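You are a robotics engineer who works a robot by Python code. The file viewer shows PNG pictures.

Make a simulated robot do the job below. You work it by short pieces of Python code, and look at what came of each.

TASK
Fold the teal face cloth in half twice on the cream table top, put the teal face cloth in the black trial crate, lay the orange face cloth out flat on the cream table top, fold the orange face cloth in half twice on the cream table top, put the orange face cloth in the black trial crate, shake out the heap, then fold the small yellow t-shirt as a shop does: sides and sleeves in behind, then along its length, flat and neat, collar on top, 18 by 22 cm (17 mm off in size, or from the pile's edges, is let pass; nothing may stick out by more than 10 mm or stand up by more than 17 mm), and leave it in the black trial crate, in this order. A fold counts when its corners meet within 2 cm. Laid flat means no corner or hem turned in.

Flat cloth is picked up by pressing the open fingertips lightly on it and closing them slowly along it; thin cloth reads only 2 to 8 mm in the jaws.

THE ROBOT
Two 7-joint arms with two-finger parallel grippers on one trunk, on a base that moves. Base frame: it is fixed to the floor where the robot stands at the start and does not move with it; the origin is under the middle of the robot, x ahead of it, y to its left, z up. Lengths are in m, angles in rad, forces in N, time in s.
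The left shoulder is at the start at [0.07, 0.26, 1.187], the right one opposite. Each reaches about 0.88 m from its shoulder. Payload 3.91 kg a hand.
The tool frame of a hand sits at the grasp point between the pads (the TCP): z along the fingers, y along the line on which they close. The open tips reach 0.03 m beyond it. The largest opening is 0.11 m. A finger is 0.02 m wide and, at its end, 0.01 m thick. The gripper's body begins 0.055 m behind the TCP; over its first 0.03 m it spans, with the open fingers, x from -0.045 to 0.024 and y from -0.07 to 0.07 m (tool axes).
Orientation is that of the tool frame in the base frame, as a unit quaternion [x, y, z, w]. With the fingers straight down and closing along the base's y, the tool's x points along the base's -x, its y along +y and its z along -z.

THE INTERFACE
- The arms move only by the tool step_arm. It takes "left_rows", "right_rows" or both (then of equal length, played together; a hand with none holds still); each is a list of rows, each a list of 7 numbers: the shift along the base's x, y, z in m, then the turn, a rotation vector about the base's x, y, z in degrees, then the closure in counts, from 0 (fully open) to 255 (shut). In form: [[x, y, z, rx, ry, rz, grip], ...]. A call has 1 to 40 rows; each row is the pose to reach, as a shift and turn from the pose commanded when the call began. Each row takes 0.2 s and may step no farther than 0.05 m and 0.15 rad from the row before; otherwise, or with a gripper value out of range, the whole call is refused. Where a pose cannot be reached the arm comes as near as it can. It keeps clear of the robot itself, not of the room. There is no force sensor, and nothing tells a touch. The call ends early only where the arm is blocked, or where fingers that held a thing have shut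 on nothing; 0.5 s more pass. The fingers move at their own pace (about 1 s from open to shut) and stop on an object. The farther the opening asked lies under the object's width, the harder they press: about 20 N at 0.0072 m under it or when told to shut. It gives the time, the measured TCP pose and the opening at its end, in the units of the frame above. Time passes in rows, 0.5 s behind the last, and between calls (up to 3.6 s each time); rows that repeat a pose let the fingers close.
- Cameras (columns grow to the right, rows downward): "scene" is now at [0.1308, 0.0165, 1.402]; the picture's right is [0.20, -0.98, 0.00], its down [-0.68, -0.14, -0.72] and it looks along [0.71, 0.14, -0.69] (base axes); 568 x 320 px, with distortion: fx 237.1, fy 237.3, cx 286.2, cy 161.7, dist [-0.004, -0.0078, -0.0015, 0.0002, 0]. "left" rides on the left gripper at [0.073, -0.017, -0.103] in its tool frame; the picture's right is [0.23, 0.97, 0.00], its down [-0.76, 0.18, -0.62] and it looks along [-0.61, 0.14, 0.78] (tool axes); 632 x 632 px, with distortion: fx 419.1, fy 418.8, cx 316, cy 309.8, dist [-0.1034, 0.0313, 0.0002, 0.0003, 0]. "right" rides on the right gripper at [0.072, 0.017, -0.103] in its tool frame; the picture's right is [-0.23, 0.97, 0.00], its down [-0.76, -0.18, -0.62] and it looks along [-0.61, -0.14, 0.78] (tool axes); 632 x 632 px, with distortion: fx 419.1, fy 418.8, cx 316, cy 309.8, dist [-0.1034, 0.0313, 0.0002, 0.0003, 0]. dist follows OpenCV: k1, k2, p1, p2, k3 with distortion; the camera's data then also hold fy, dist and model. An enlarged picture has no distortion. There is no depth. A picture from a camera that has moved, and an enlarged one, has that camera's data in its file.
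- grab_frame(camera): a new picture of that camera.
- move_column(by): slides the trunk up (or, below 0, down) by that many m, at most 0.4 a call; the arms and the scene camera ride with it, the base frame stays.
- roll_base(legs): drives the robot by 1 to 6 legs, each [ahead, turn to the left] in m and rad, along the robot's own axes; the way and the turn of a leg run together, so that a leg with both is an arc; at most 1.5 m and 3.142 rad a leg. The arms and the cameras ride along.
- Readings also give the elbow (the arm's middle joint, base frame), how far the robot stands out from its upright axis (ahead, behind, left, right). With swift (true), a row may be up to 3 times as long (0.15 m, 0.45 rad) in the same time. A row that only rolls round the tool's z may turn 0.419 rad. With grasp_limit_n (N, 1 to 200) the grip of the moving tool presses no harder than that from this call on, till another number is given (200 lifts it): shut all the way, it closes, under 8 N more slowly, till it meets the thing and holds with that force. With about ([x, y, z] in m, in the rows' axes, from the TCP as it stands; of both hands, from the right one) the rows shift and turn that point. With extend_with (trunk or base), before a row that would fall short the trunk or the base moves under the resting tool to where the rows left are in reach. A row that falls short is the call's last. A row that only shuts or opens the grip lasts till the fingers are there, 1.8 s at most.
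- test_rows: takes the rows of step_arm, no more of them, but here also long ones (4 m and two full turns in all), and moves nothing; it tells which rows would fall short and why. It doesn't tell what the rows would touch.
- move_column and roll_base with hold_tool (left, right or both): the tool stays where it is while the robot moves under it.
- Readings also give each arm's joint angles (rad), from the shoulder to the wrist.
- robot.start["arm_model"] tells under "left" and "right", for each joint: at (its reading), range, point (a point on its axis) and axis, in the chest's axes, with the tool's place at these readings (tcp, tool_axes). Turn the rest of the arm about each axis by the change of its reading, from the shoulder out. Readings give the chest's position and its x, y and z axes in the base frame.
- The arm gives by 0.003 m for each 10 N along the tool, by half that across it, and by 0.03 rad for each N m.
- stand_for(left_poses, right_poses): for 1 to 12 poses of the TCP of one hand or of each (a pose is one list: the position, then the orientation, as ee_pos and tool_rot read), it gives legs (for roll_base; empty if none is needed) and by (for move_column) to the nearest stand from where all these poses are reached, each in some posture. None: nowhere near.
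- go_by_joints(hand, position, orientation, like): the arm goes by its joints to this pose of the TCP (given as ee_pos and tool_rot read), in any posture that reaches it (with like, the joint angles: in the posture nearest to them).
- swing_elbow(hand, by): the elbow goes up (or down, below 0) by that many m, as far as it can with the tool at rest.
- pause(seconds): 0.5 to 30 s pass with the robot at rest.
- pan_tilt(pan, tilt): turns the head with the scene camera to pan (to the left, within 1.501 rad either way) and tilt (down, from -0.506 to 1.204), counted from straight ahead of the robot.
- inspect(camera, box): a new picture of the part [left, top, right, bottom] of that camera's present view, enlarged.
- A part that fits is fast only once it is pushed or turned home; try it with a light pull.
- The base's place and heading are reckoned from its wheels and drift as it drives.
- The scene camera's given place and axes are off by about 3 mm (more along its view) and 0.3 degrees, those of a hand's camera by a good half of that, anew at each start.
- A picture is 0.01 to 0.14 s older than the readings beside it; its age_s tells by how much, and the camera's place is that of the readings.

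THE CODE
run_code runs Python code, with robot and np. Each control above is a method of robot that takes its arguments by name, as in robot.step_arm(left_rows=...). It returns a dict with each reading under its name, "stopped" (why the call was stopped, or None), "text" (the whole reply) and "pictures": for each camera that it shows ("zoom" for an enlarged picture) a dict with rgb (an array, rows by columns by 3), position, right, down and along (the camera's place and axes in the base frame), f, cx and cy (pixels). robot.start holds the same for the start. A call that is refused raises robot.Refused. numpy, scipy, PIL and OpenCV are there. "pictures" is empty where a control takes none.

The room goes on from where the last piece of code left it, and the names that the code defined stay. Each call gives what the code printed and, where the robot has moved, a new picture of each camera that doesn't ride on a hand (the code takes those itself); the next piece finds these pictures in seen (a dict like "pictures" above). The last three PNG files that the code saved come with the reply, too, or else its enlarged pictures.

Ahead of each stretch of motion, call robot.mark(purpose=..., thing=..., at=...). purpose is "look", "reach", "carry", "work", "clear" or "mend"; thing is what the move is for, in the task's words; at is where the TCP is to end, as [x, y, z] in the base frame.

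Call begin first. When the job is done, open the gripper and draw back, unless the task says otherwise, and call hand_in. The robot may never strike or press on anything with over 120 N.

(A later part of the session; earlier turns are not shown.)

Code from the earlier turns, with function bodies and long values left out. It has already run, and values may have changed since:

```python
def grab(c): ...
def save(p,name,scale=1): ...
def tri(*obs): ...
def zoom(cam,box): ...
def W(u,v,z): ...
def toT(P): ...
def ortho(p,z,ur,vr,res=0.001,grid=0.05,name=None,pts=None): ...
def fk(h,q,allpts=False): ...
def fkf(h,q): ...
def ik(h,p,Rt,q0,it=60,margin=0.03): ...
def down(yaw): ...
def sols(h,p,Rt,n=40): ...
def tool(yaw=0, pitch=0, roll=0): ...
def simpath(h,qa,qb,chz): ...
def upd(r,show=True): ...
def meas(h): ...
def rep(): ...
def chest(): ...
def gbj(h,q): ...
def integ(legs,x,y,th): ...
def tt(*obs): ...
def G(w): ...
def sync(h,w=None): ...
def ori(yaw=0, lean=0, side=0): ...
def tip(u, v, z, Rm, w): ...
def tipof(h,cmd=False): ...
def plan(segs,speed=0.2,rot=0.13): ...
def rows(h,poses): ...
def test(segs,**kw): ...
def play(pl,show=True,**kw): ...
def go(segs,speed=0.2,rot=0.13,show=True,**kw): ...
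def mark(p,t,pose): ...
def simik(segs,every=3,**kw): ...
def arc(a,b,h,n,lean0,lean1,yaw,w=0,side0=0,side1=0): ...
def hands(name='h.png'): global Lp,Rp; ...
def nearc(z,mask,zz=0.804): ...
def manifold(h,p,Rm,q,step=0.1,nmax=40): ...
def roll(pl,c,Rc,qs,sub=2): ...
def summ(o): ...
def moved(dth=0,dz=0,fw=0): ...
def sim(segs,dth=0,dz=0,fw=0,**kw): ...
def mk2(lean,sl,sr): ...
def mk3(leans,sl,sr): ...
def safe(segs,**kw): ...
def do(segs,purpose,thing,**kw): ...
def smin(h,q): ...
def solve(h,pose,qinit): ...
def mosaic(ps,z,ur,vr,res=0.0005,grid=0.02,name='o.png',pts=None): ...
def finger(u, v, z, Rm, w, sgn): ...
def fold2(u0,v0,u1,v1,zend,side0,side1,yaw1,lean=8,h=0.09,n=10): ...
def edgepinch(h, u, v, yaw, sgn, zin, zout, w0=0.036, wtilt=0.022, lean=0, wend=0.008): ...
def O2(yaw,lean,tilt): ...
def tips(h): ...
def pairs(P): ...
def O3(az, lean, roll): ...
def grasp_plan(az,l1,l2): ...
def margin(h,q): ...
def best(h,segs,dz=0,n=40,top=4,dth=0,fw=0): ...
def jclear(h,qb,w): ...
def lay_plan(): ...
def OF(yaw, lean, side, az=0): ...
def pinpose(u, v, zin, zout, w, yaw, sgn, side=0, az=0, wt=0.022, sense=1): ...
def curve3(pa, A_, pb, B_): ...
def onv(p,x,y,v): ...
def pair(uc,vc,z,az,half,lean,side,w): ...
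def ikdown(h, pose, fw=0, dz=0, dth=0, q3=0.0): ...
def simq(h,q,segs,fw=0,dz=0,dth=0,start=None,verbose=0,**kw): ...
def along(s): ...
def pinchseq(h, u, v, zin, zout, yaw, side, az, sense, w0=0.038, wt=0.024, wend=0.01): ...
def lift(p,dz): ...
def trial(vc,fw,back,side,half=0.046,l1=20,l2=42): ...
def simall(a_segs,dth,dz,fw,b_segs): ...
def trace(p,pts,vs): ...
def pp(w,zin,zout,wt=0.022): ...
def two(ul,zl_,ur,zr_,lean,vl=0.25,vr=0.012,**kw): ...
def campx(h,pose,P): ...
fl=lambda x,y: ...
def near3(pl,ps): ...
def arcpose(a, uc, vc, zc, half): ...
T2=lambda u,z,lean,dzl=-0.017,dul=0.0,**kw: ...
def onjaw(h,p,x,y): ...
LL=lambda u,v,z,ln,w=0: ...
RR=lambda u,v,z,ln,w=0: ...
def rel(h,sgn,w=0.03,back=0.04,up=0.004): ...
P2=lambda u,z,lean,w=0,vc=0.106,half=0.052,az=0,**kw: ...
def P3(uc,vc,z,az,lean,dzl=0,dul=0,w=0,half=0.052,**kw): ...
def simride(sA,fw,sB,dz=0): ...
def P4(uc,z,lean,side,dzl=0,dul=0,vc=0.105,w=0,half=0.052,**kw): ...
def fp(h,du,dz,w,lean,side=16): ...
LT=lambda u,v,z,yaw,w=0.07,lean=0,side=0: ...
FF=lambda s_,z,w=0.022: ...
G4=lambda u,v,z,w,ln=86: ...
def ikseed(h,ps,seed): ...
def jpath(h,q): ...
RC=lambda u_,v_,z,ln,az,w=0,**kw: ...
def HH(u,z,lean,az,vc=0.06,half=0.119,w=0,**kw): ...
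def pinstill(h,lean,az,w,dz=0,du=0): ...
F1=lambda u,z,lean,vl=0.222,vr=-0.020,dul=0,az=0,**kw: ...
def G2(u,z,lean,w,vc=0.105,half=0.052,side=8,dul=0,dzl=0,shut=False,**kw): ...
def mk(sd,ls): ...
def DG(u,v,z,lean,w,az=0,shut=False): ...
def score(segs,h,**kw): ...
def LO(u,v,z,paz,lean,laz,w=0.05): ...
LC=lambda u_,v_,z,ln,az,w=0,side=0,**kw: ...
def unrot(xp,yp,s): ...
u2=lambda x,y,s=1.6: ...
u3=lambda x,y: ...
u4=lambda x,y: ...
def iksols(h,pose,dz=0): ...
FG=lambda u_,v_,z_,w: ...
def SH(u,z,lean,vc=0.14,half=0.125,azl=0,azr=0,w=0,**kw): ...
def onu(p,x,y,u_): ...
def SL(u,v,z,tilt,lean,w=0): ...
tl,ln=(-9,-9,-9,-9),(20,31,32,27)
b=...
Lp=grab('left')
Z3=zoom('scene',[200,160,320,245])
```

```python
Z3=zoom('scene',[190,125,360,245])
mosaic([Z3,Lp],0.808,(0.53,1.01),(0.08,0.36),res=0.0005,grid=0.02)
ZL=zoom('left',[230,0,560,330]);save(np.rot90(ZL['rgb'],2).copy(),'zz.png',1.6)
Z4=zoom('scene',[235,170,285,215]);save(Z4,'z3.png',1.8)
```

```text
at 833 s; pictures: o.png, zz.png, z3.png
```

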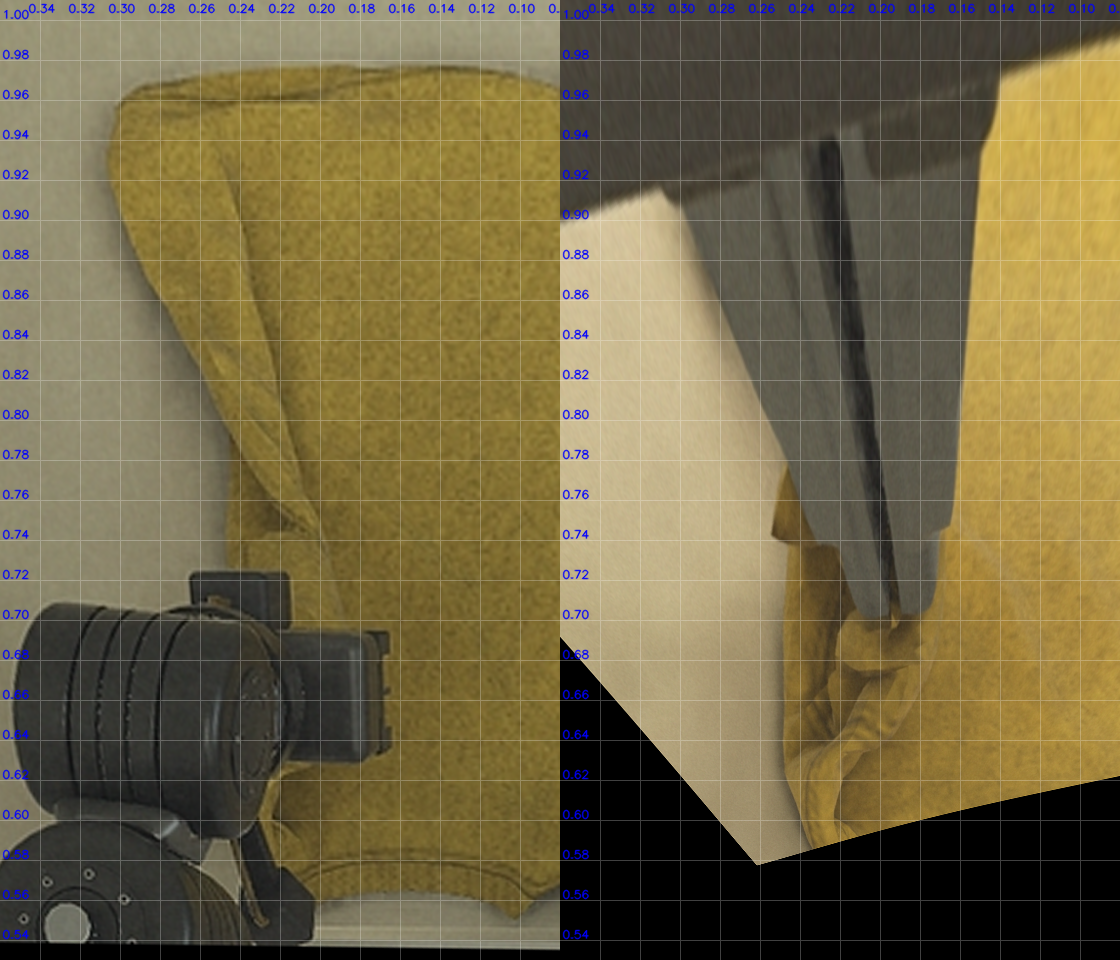

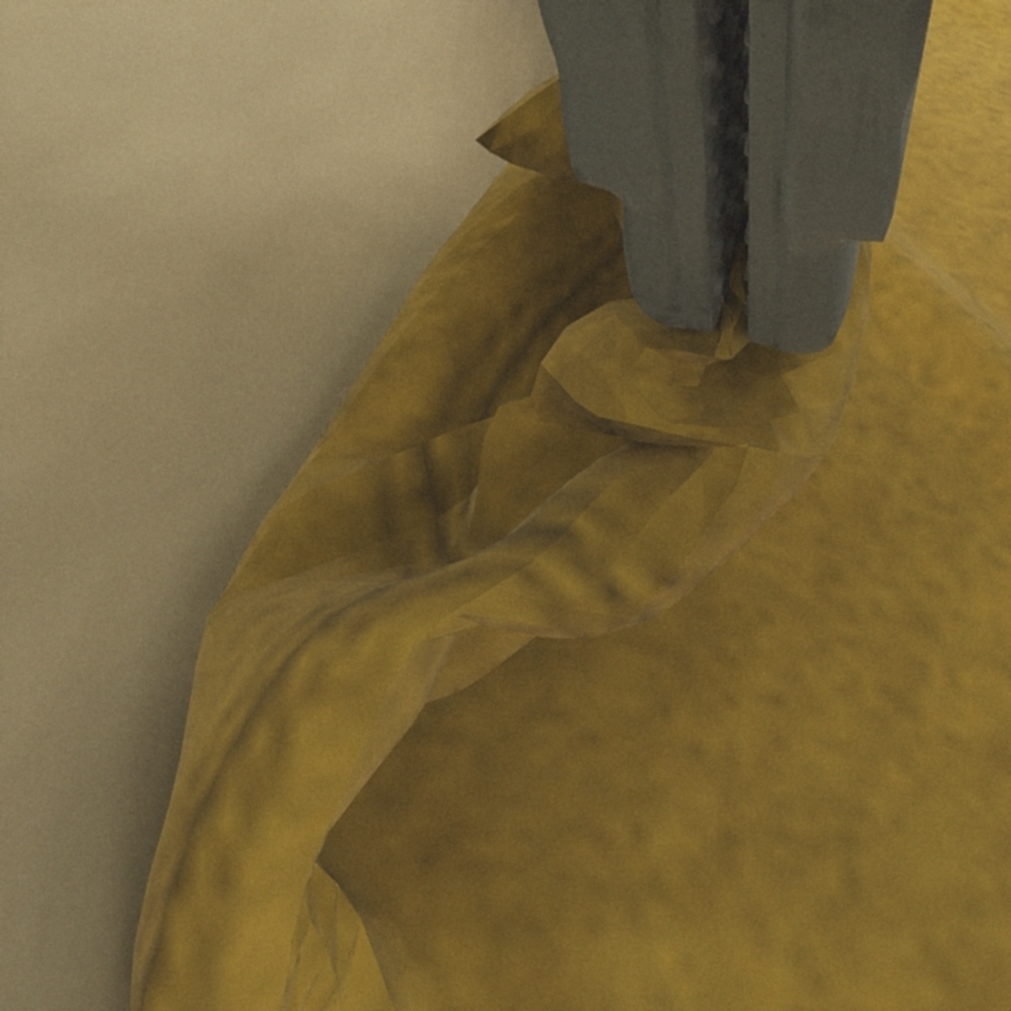

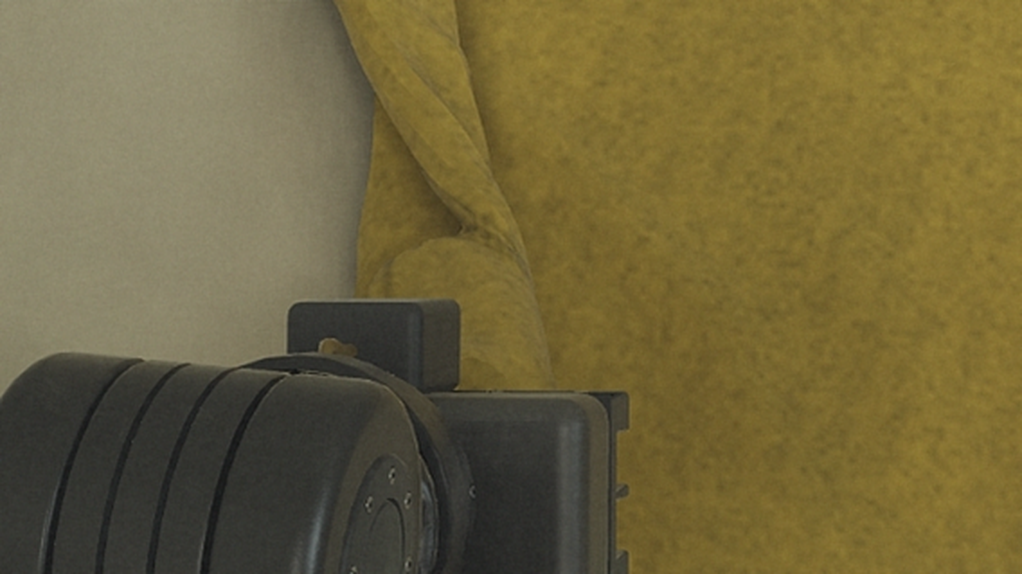

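```python
b=[dict(L=SL(0.655,0.172,0.84,-7,20),v=0.08),dict(L=SL(0.655,0.158,0.821,-3,14),v=0.06)]
do(b,'work','small yellow t-shirt')
Lp=grab('left');save(np.rot90(Lp['rgb'],2).copy(),'zz.png',1.4)
Z3=zoom('scene',[190,125,360,245])
mosaic([Z3,Lp],0.808,(0.53,1.01),(0.08,0.36),res=0.0005,grid=0.02)
```

```text
l q2min -0.03 elb v 0.334..0.353 q5 0.44..0.56 q6 -1.39..-1.25 q7 0.09..0.15 emax 0.0000 end [ 0.075 -0.035 -0.703  1.553  0.56  -1.386  0.148]
5 rows: every row is in reach
l tcpT [0.6483, 0.1597, 0.8503] w 0.0028 elbT [0.349 0.335 1.046] q [0.073, -0.037, -0.693, 1.555, 0.539, -1.391, 0.148]
r tcpT [0.6646, -0.049, 0.8881] w 0.0499 elbT [ 0.293 -0.092  1.046] q [-0.079, -0.147, -0.164, 1.803, 0.312, -1.379, -0.229]
t 834.1 base [0.2011, 0.1506, 0.193] chest [0.1981, 0.1519, 1.4203] out [0.47, 0.28, 0.33, 0.32]
l tip [0.6554, 0.158, 0.8212] err [ 0.4 -0.   0.2]
at 834 s; pictures: scene, zz.png, o.png
```

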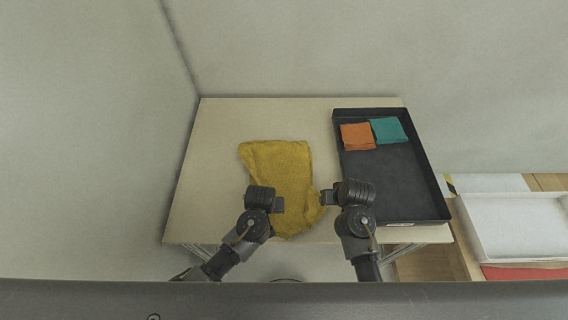

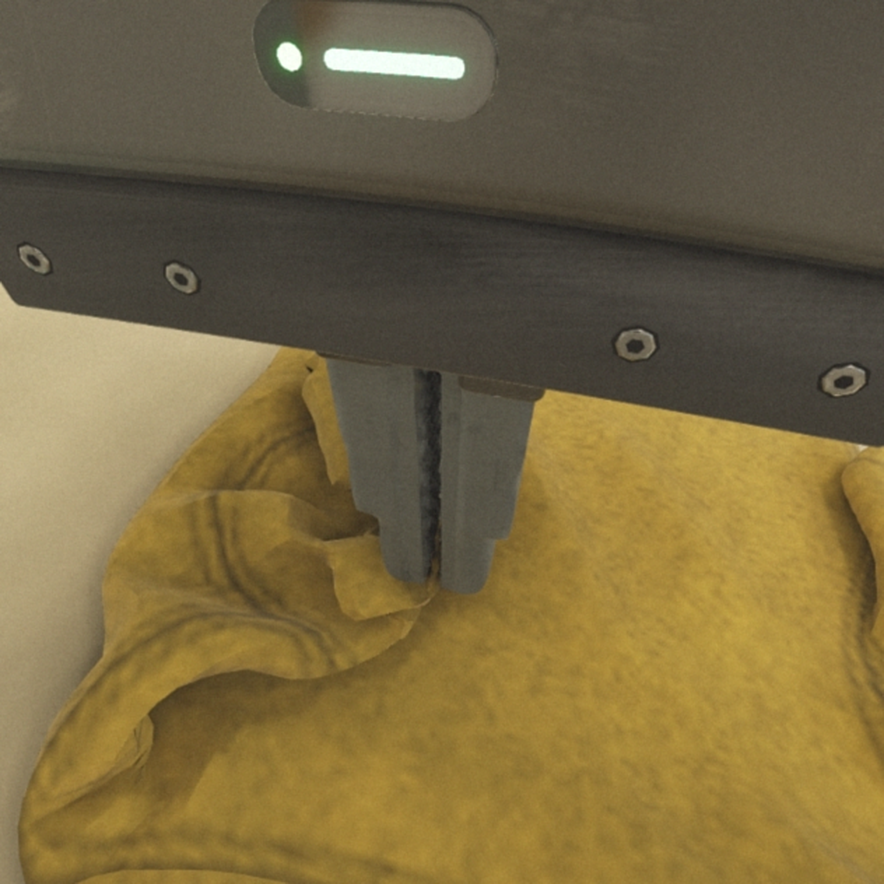

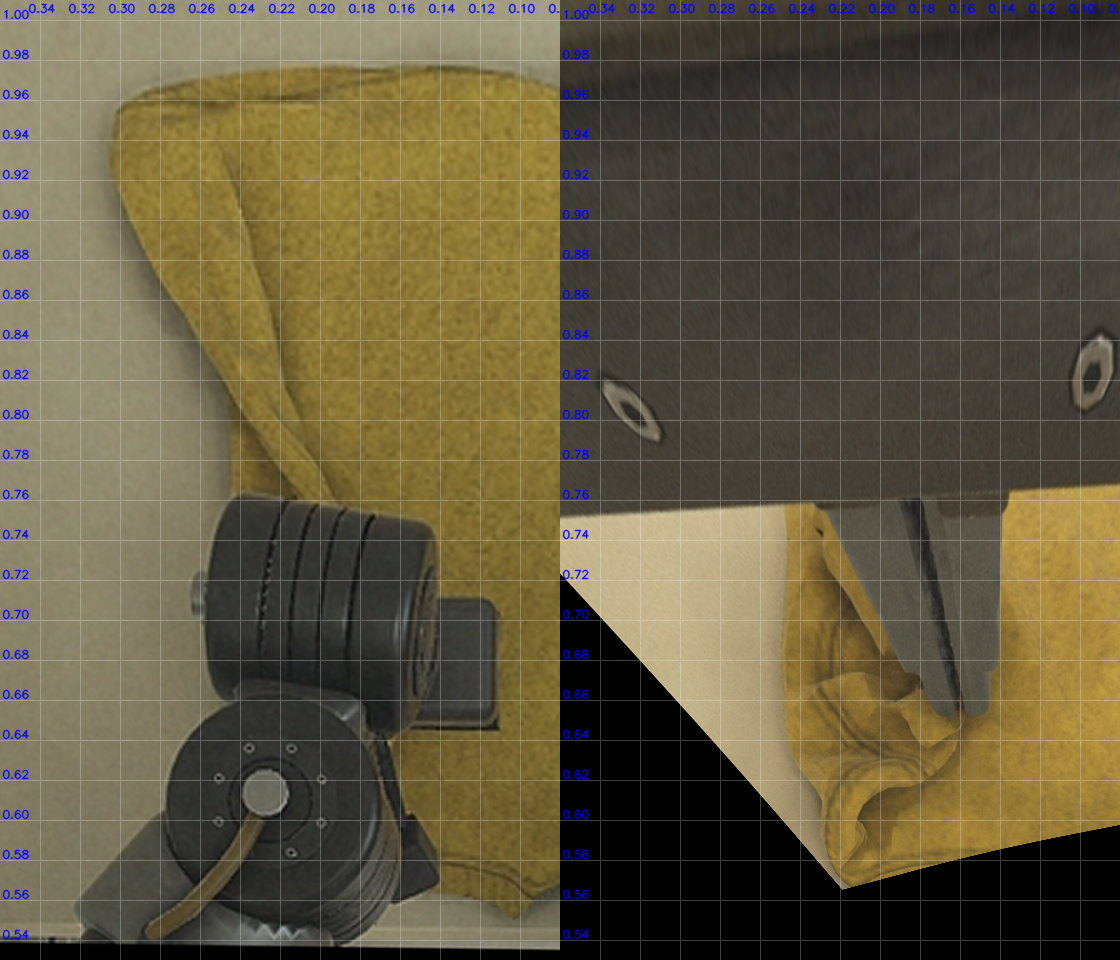

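```python
b=[dict(L=SL(0.648,0.18,0.865,-8,25),v=0.1),dict(L=SL(0.636,0.255,0.905,-12,36),v=0.1)]
do(b,'mend','small yellow t-shirt')
Lp=grab('left');save(np.rot90(Lp['rgb'],2).copy(),'zz.png',1.4)
Z3=zoom('scene',[200,150,320,245]);save(Z3,'z3.png',1.8)
```

```text
l q2min 0.01 elb v 0.350..0.392 q5 -0.09..0.56 q6 -1.36..-1.10 q7 0.12..0.31 emax 0.0003 end [-0.303  0.08  -0.252  2.075 -0.095 -1.103  0.306]
8 rows: every row is in reach
l tcpT [0.6185, 0.2614, 0.9288] w 0.0028 elbT [0.21  0.377 1.052] q [-0.312, 0.038, -0.208, 2.073, -0.126, -1.107, 0.274]
r tcpT [0.6643, -0.0486, 0.8882] w 0.0499 elbT [ 0.294 -0.091  1.046] q [-0.079, -0.148, -0.162, 1.801, 0.311, -1.377, -0.229]
t 836.1 base [0.2011, 0.1506, 0.193] chest [0.1976, 0.1524, 1.4211] out [0.46, 0.28, 0.33, 0.32]
l tip [0.6356, 0.2551, 0.905] err [-0.4  0.1 -0. ]
at 837 s; pictures: scene, zz.png, z3.png
```

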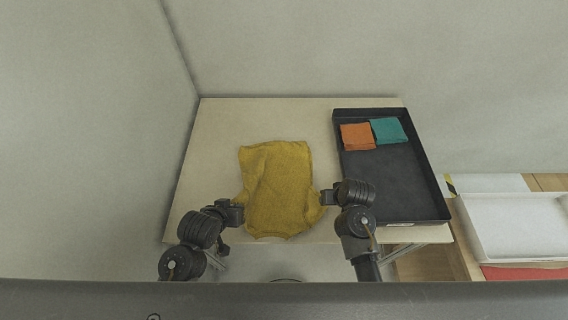

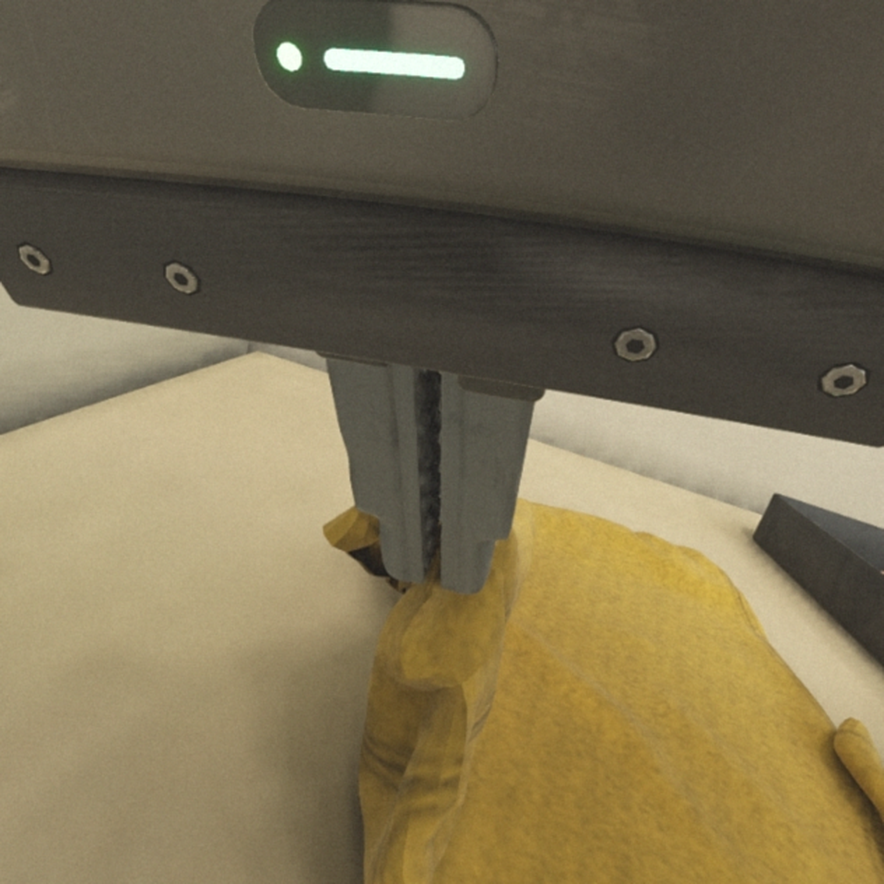

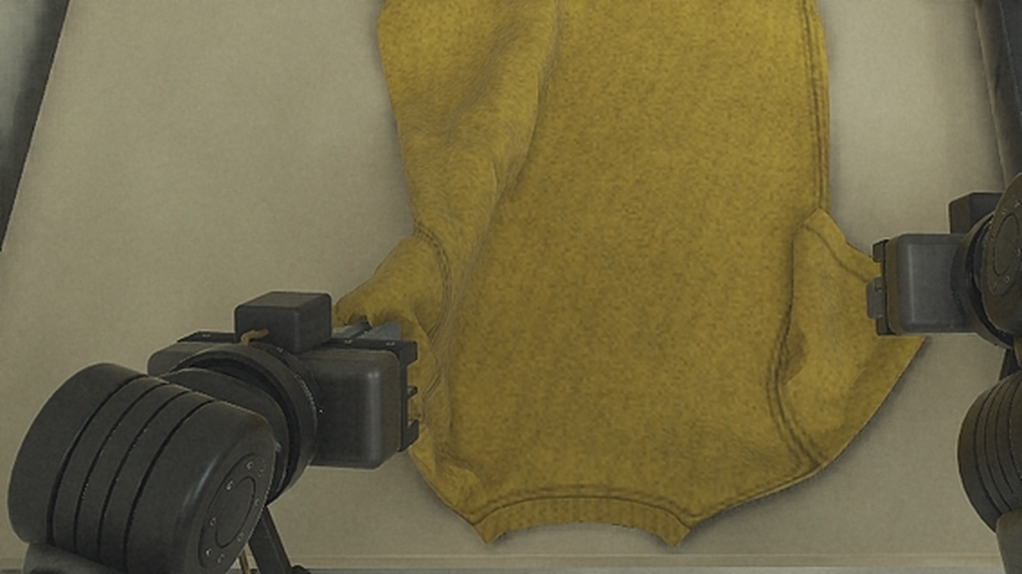

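```python
import inspect as _i
rep()
Z3=zoom('scene',[190,125,360,245]); save(Z3,'z.png',1)
hands()
```

```text
l tcpT [0.6185, 0.2614, 0.9288] w 0.0028 elbT [0.21  0.377 1.052] q [-0.312, 0.038, -0.208, 2.073, -0.126, -1.107, 0.274]
r tcpT [0.6643, -0.0486, 0.8882] w 0.0499 elbT [ 0.294 -0.091  1.046] q [-0.079, -0.148, -0.162, 1.801, 0.311, -1.377, -0.229]
t 836.1 base [0.2011, 0.1506, 0.193] chest [0.1976, 0.1524, 1.4211] out [0.46, 0.28, 0.33, 0.32]
at 837 s; pictures: z.png, h.png
```

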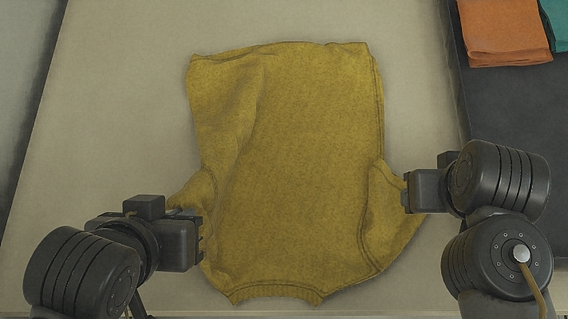

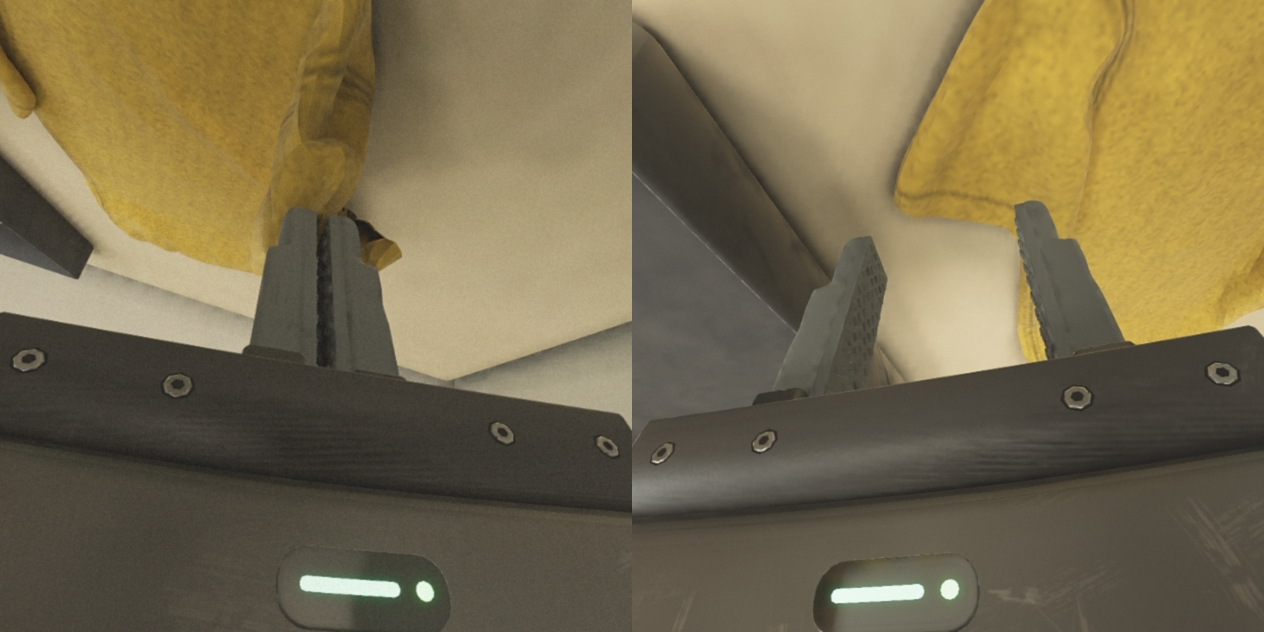

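```python
Z3=zoom('scene',[190,125,360,245]); print(Z3['rgb'].shape); save(Z3,'z.png',2); mosaic([Z3],0.805,(0.52,1.04),(-0.12,0.44))
Z4=zoom('scene',[205,170,285,245]); save(Z4,'z4.png',2)
print(toT(Z3['position']))
```

```text
(319, 568, 3)
[0.344 0.108 1.618]
at 837 s; pictures: z.png, o.png, z4.png
```

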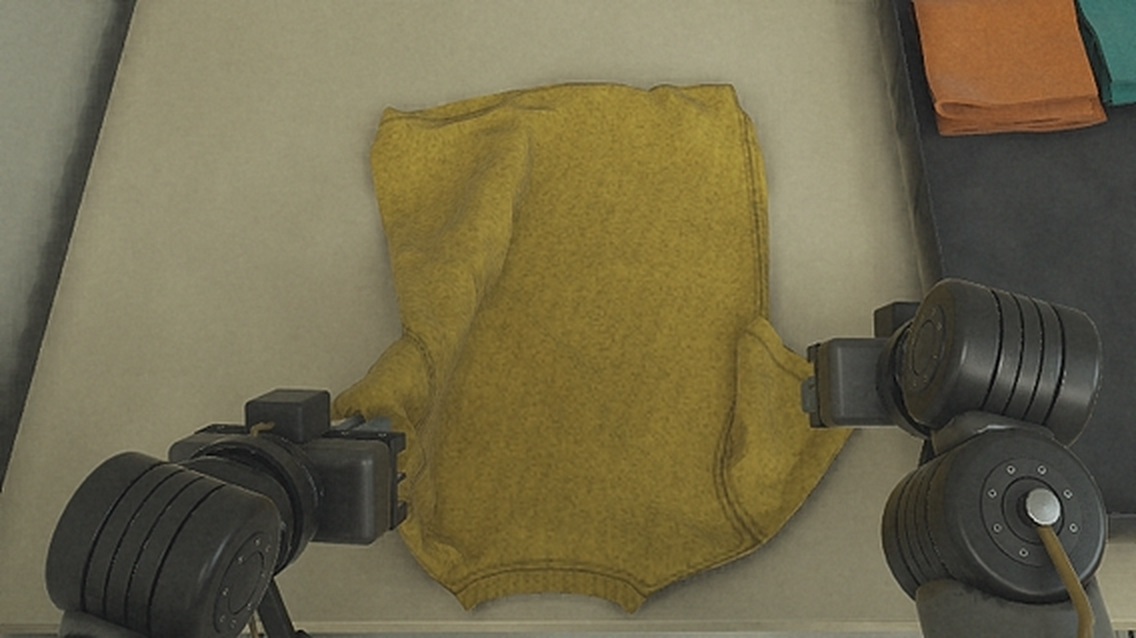

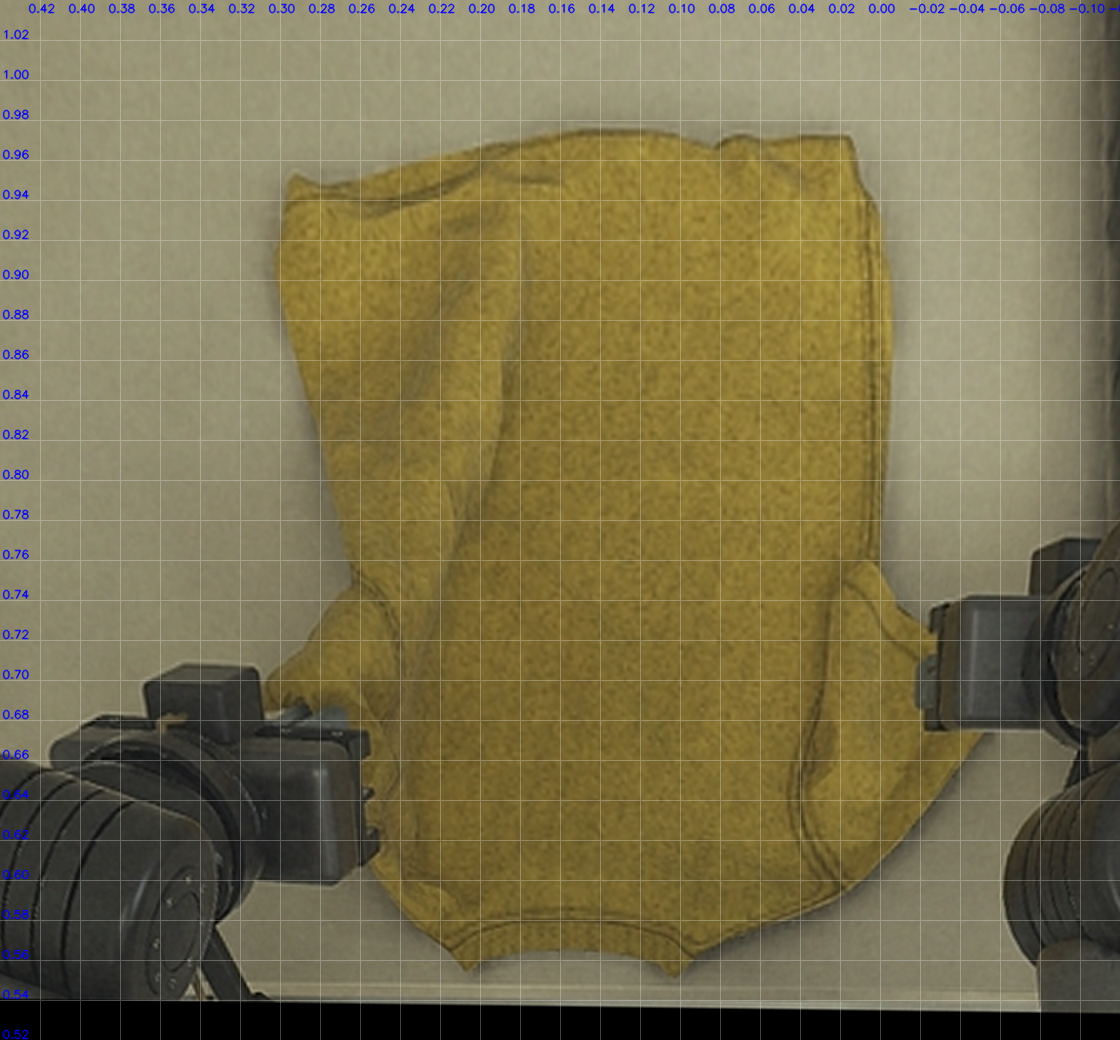

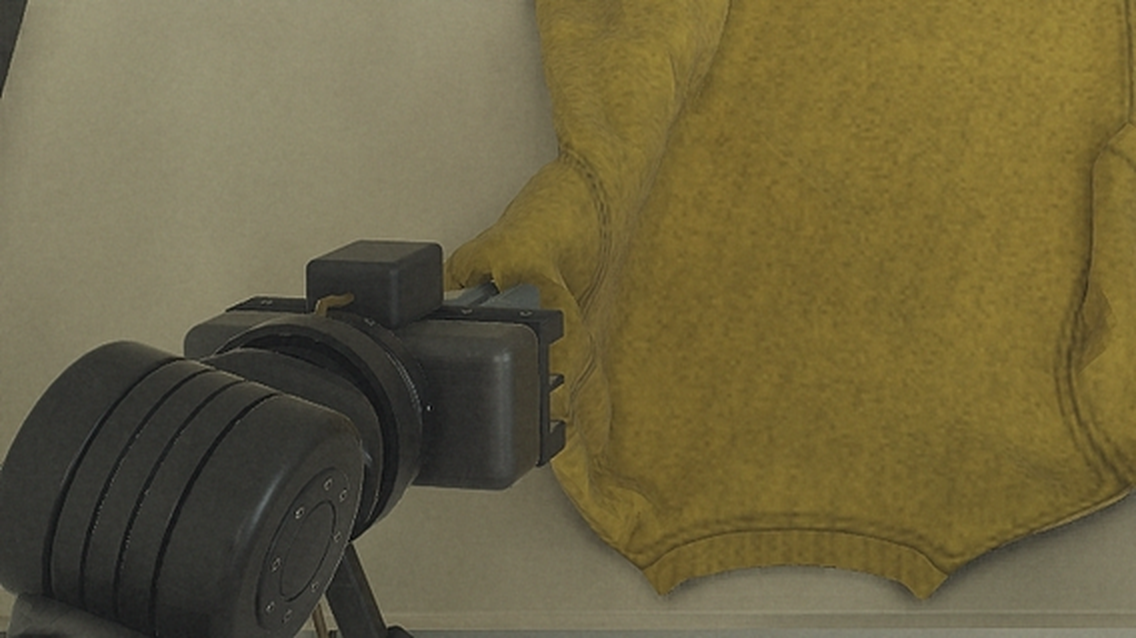

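```python
segs=[dict(L=SL(0.637,0.228,0.903,-11,34),v=0.1),dict(L=SL(0.638,0.203,0.893,-10,31),v=0.1),dict(L=SL(0.639,0.180,0.876,-9,27),v=0.1),dict(L=SL(0.640,0.163,0.855,-9,22),v=0.1)]
do(segs,'work','fold the left sleeve of the yellow t-shirt in')
rep()
Z3=zoom('scene',[190,125,360,245]); mosaic([Z3],0.805,(0.52,1.04),(-0.12,0.44)); hands()
```

```text
l q2min -0.06 elb v 0.329..0.369 q5 0.04..0.66 q6 -1.27..-1.13 q7 -0.09..0.16 emax 0.0003 end [-0.087 -0.059 -0.604  1.773  0.624 -1.27  -0.079]
8 rows: every row is in reach
l tcpT [0.629, 0.1677, 0.8827] w 0.0028 elbT [0.29  0.33  1.043] q [-0.087, -0.052, -0.606, 1.777, 0.611, -1.274, -0.066]
r tcpT [0.6646, -0.0489, 0.888] w 0.0499 elbT [ 0.294 -0.091  1.046] q [-0.079, -0.148, -0.162, 1.801, 0.312, -1.377, -0.229]
t 838.7 base [0.2011, 0.1506, 0.193] chest [0.1983, 0.152, 1.421] out [0.47, 0.28, 0.32, 0.32]
l tip [0.6401, 0.163, 0.8552] err [ 0.1 -0.   0.2]
l tcpT [0.629, 0.1677, 0.8827] w 0.0028 elbT [0.29  0.33  1.043] q [-0.087, -0.052, -0.606, 1.777, 0.611, -1.274, -0.066]
r tcpT [0.6646, -0.0489, 0.888] w 0.0499 elbT [ 0.294 -0.091  1.046] q [-0.079, -0.148, -0.162, 1.801, 0.312, -1.377, -0.229]
t 838.7 base [0.2011, 0.1506, 0.193] chest [0.1983, 0.152, 1.421] out [0.47, 0.28, 0.32, 0.32]
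at 839 s; pictures: scene, o.png, h.png
```

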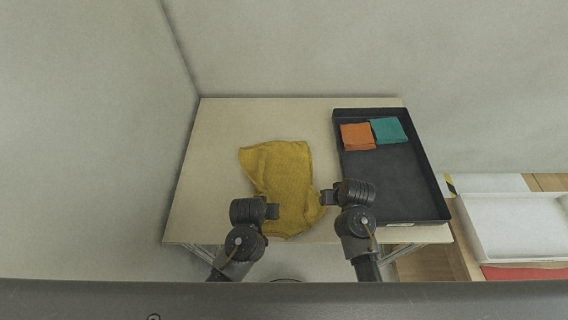

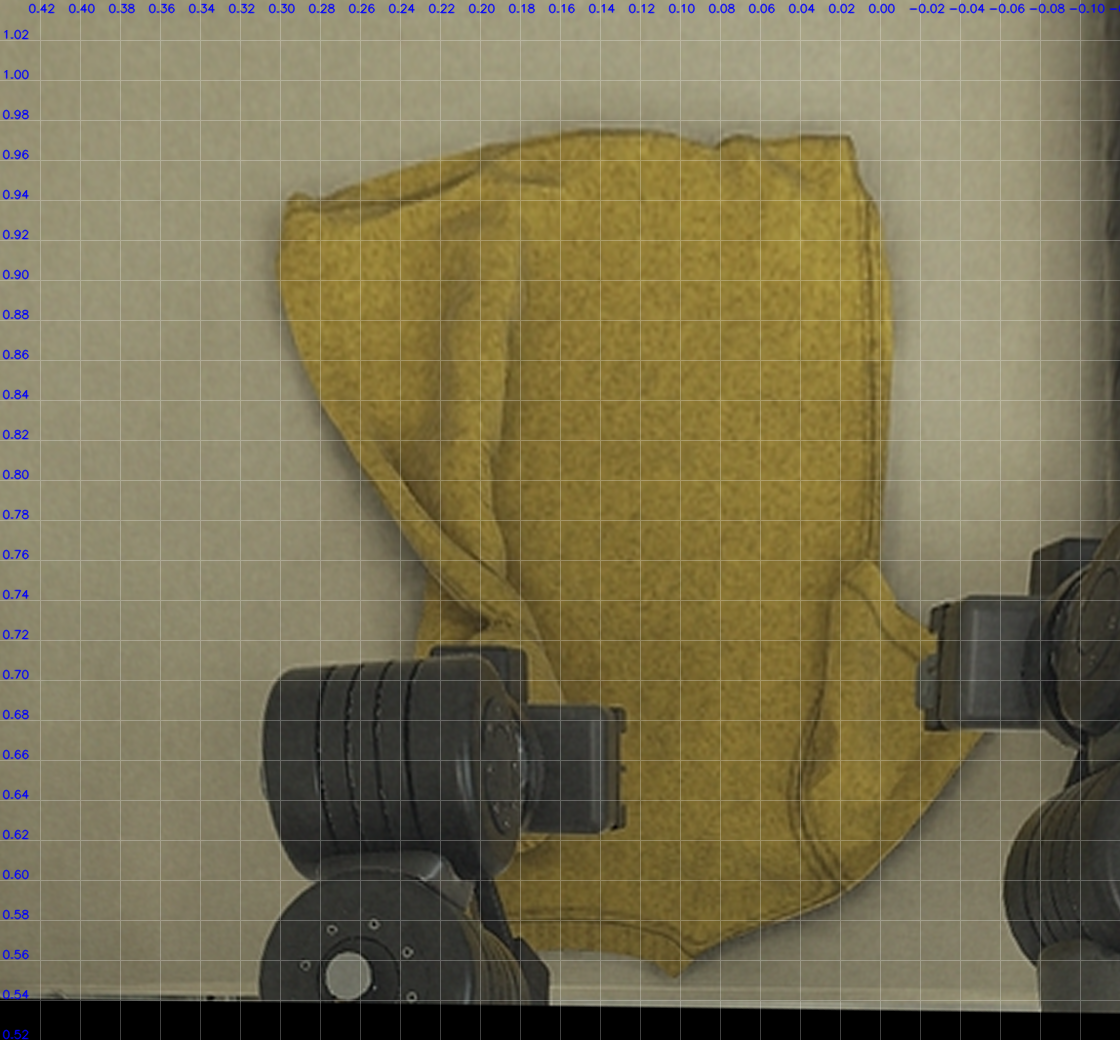

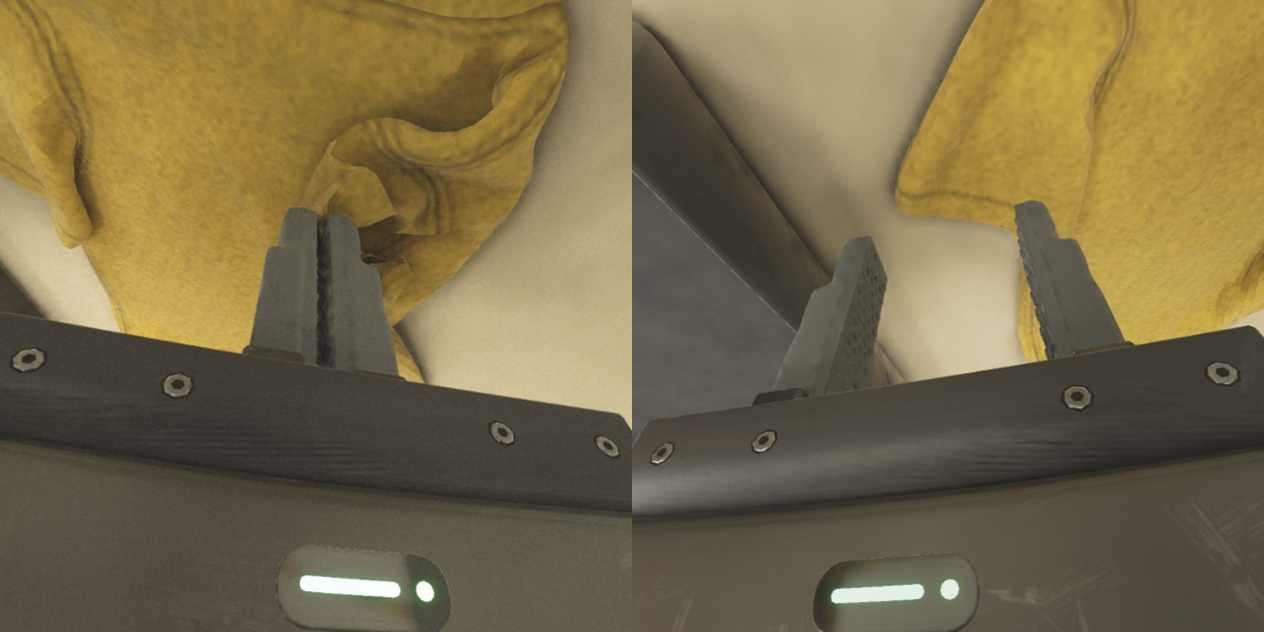

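```python
Zl=zoom('left',[230,0,632,402]); save(np.rot90(Zl['rgb'],2).copy(),'z.png',1.6)
mosaic([Lp],0.805,(0.53,0.80),(0.08,0.32),res=0.0003)
Z4=zoom('scene',[215,135,305,225]); save(Z4,'z4.png',2)
print(toT(Lp['position']))
```

```text
[0.522 0.169 0.953]
at 839 s; pictures: z.png, o.png, z4.png
```

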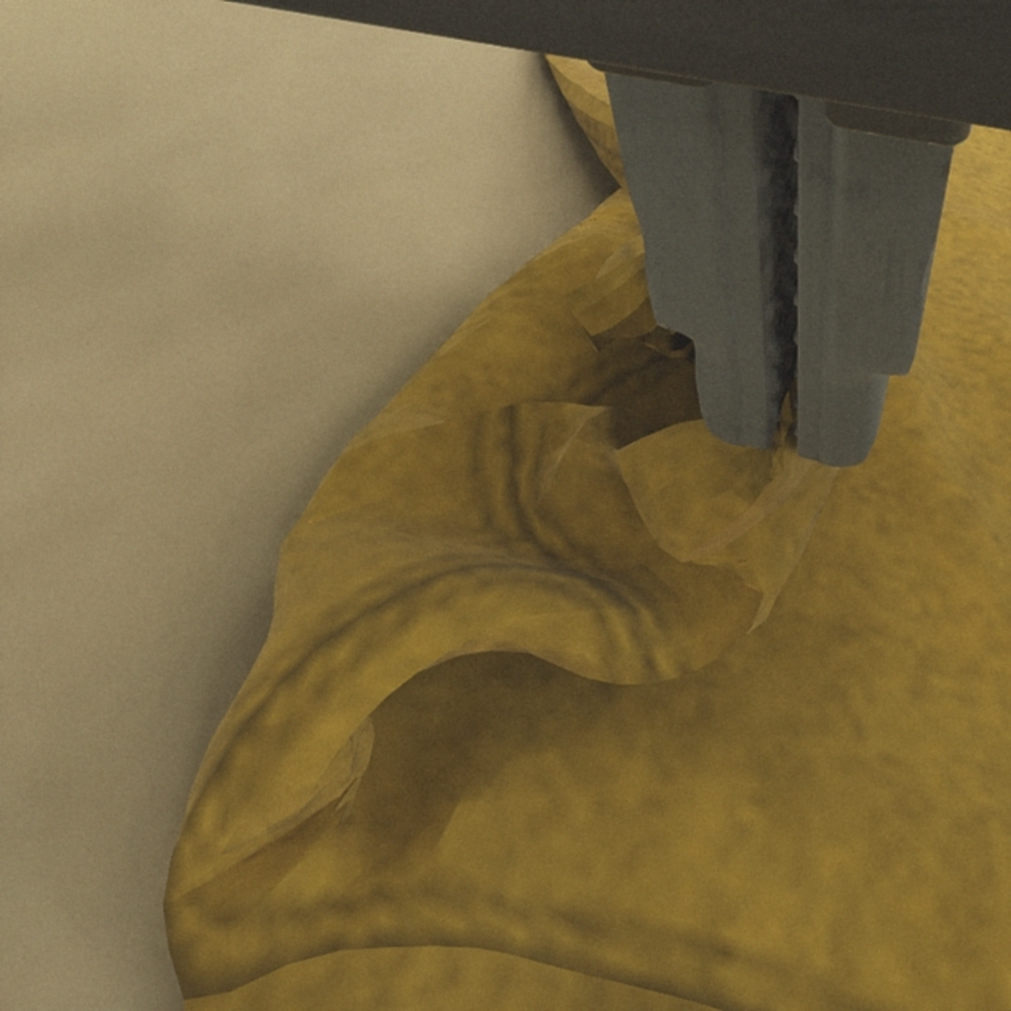

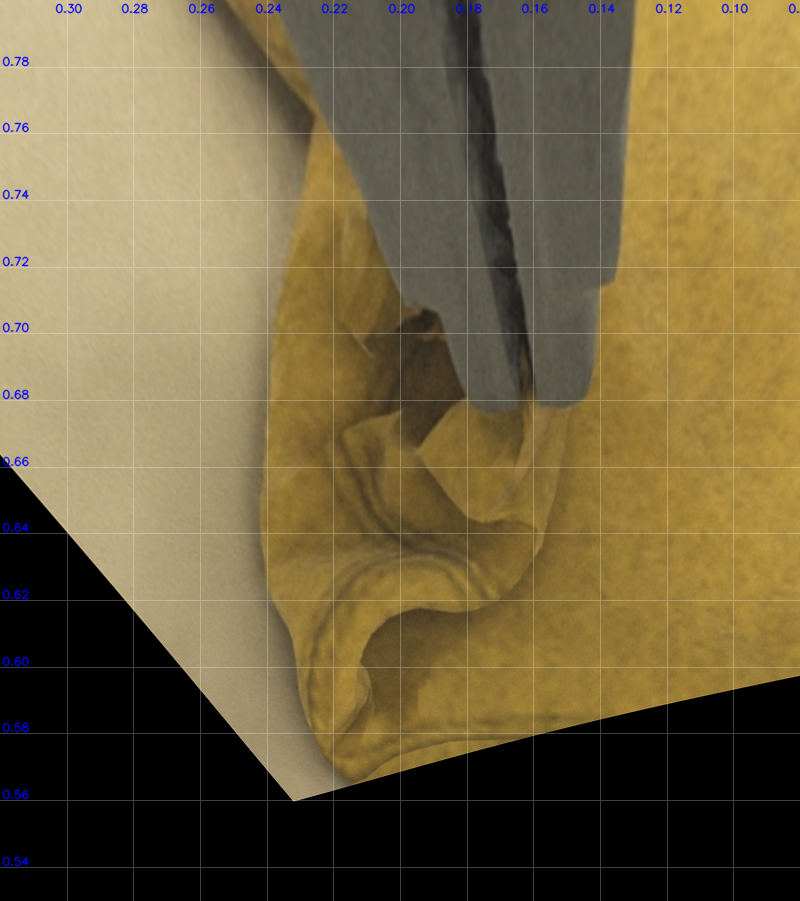

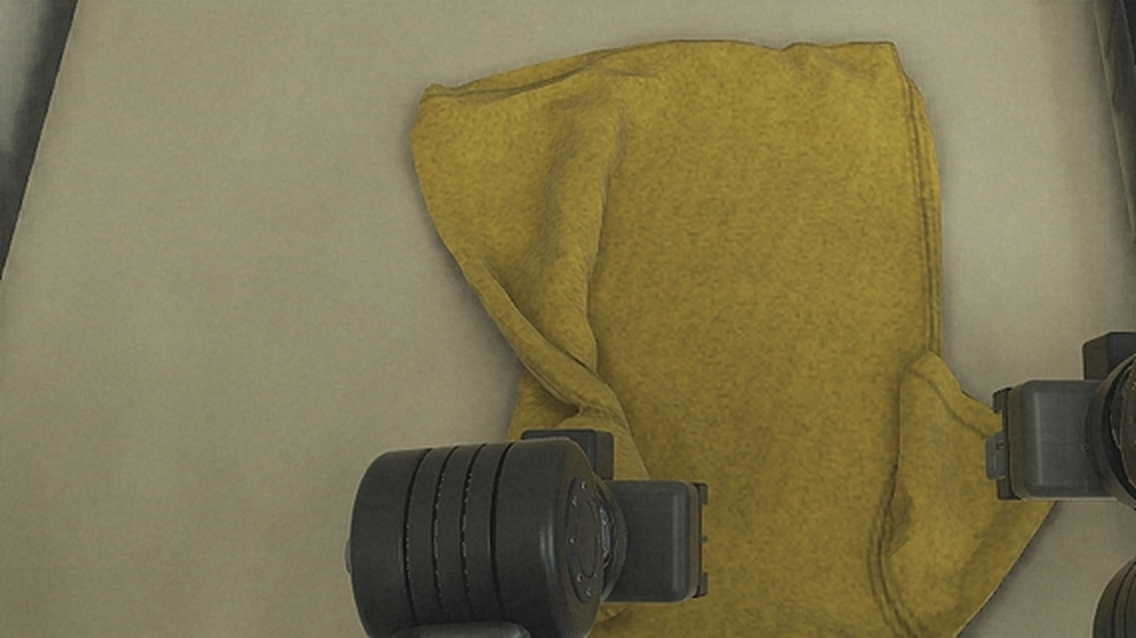

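```python
segs=[dict(L=SL(0.646,0.156,0.838,-8,18),v=0.08),dict(L=SL(0.650,0.150,0.822,-7,14),v=0.08)]
do(segs,'work','fold the left sleeve of the yellow t-shirt in')
Z3=zoom('scene',[190,125,360,245]); hands()
Zl=zoom('left',[200,0,632,432]); save(np.rot90(Zl['rgb'],2).copy(),'z.png',1.6)
mosaic([Z3],0.805,(0.52,1.04),(-0.12,0.44));mosaic([Lp],0.808,(0.53,0.80),(0.08,0.32),res=0.0003,name='o2.png')
```

```text
l q2min -0.13 elb v 0.303..0.323 q5 0.59..0.61 q6 -1.33..-1.29 q7 -0.06..-0.05 emax 0.0000 end [ 0.002 -0.129 -0.555  1.573  0.586 -1.331 -0.05 ]
4 rows: every row is in reach
l tcpT [0.6431, 0.1533, 0.8511] w 0.0028 elbT [0.324 0.303 1.048] q [0.002, -0.129, -0.552, 1.574, 0.578, -1.335, -0.051]
r tcpT [0.6648, -0.0491, 0.8879] w 0.0499 elbT [ 0.294 -0.091  1.046] q [-0.079, -0.148, -0.162, 1.801, 0.312, -1.377, -0.229]
t 839.9 base [0.2011, 0.1506, 0.193] chest [0.1987, 0.1517, 1.421] out [0.47, 0.28, 0.32, 0.32]
l tip [0.6502, 0.1496, 0.8222] err [ 0.2 -0.4  0.2]
at 840 s; pictures: scene, z.png, o.png, o2.png
```

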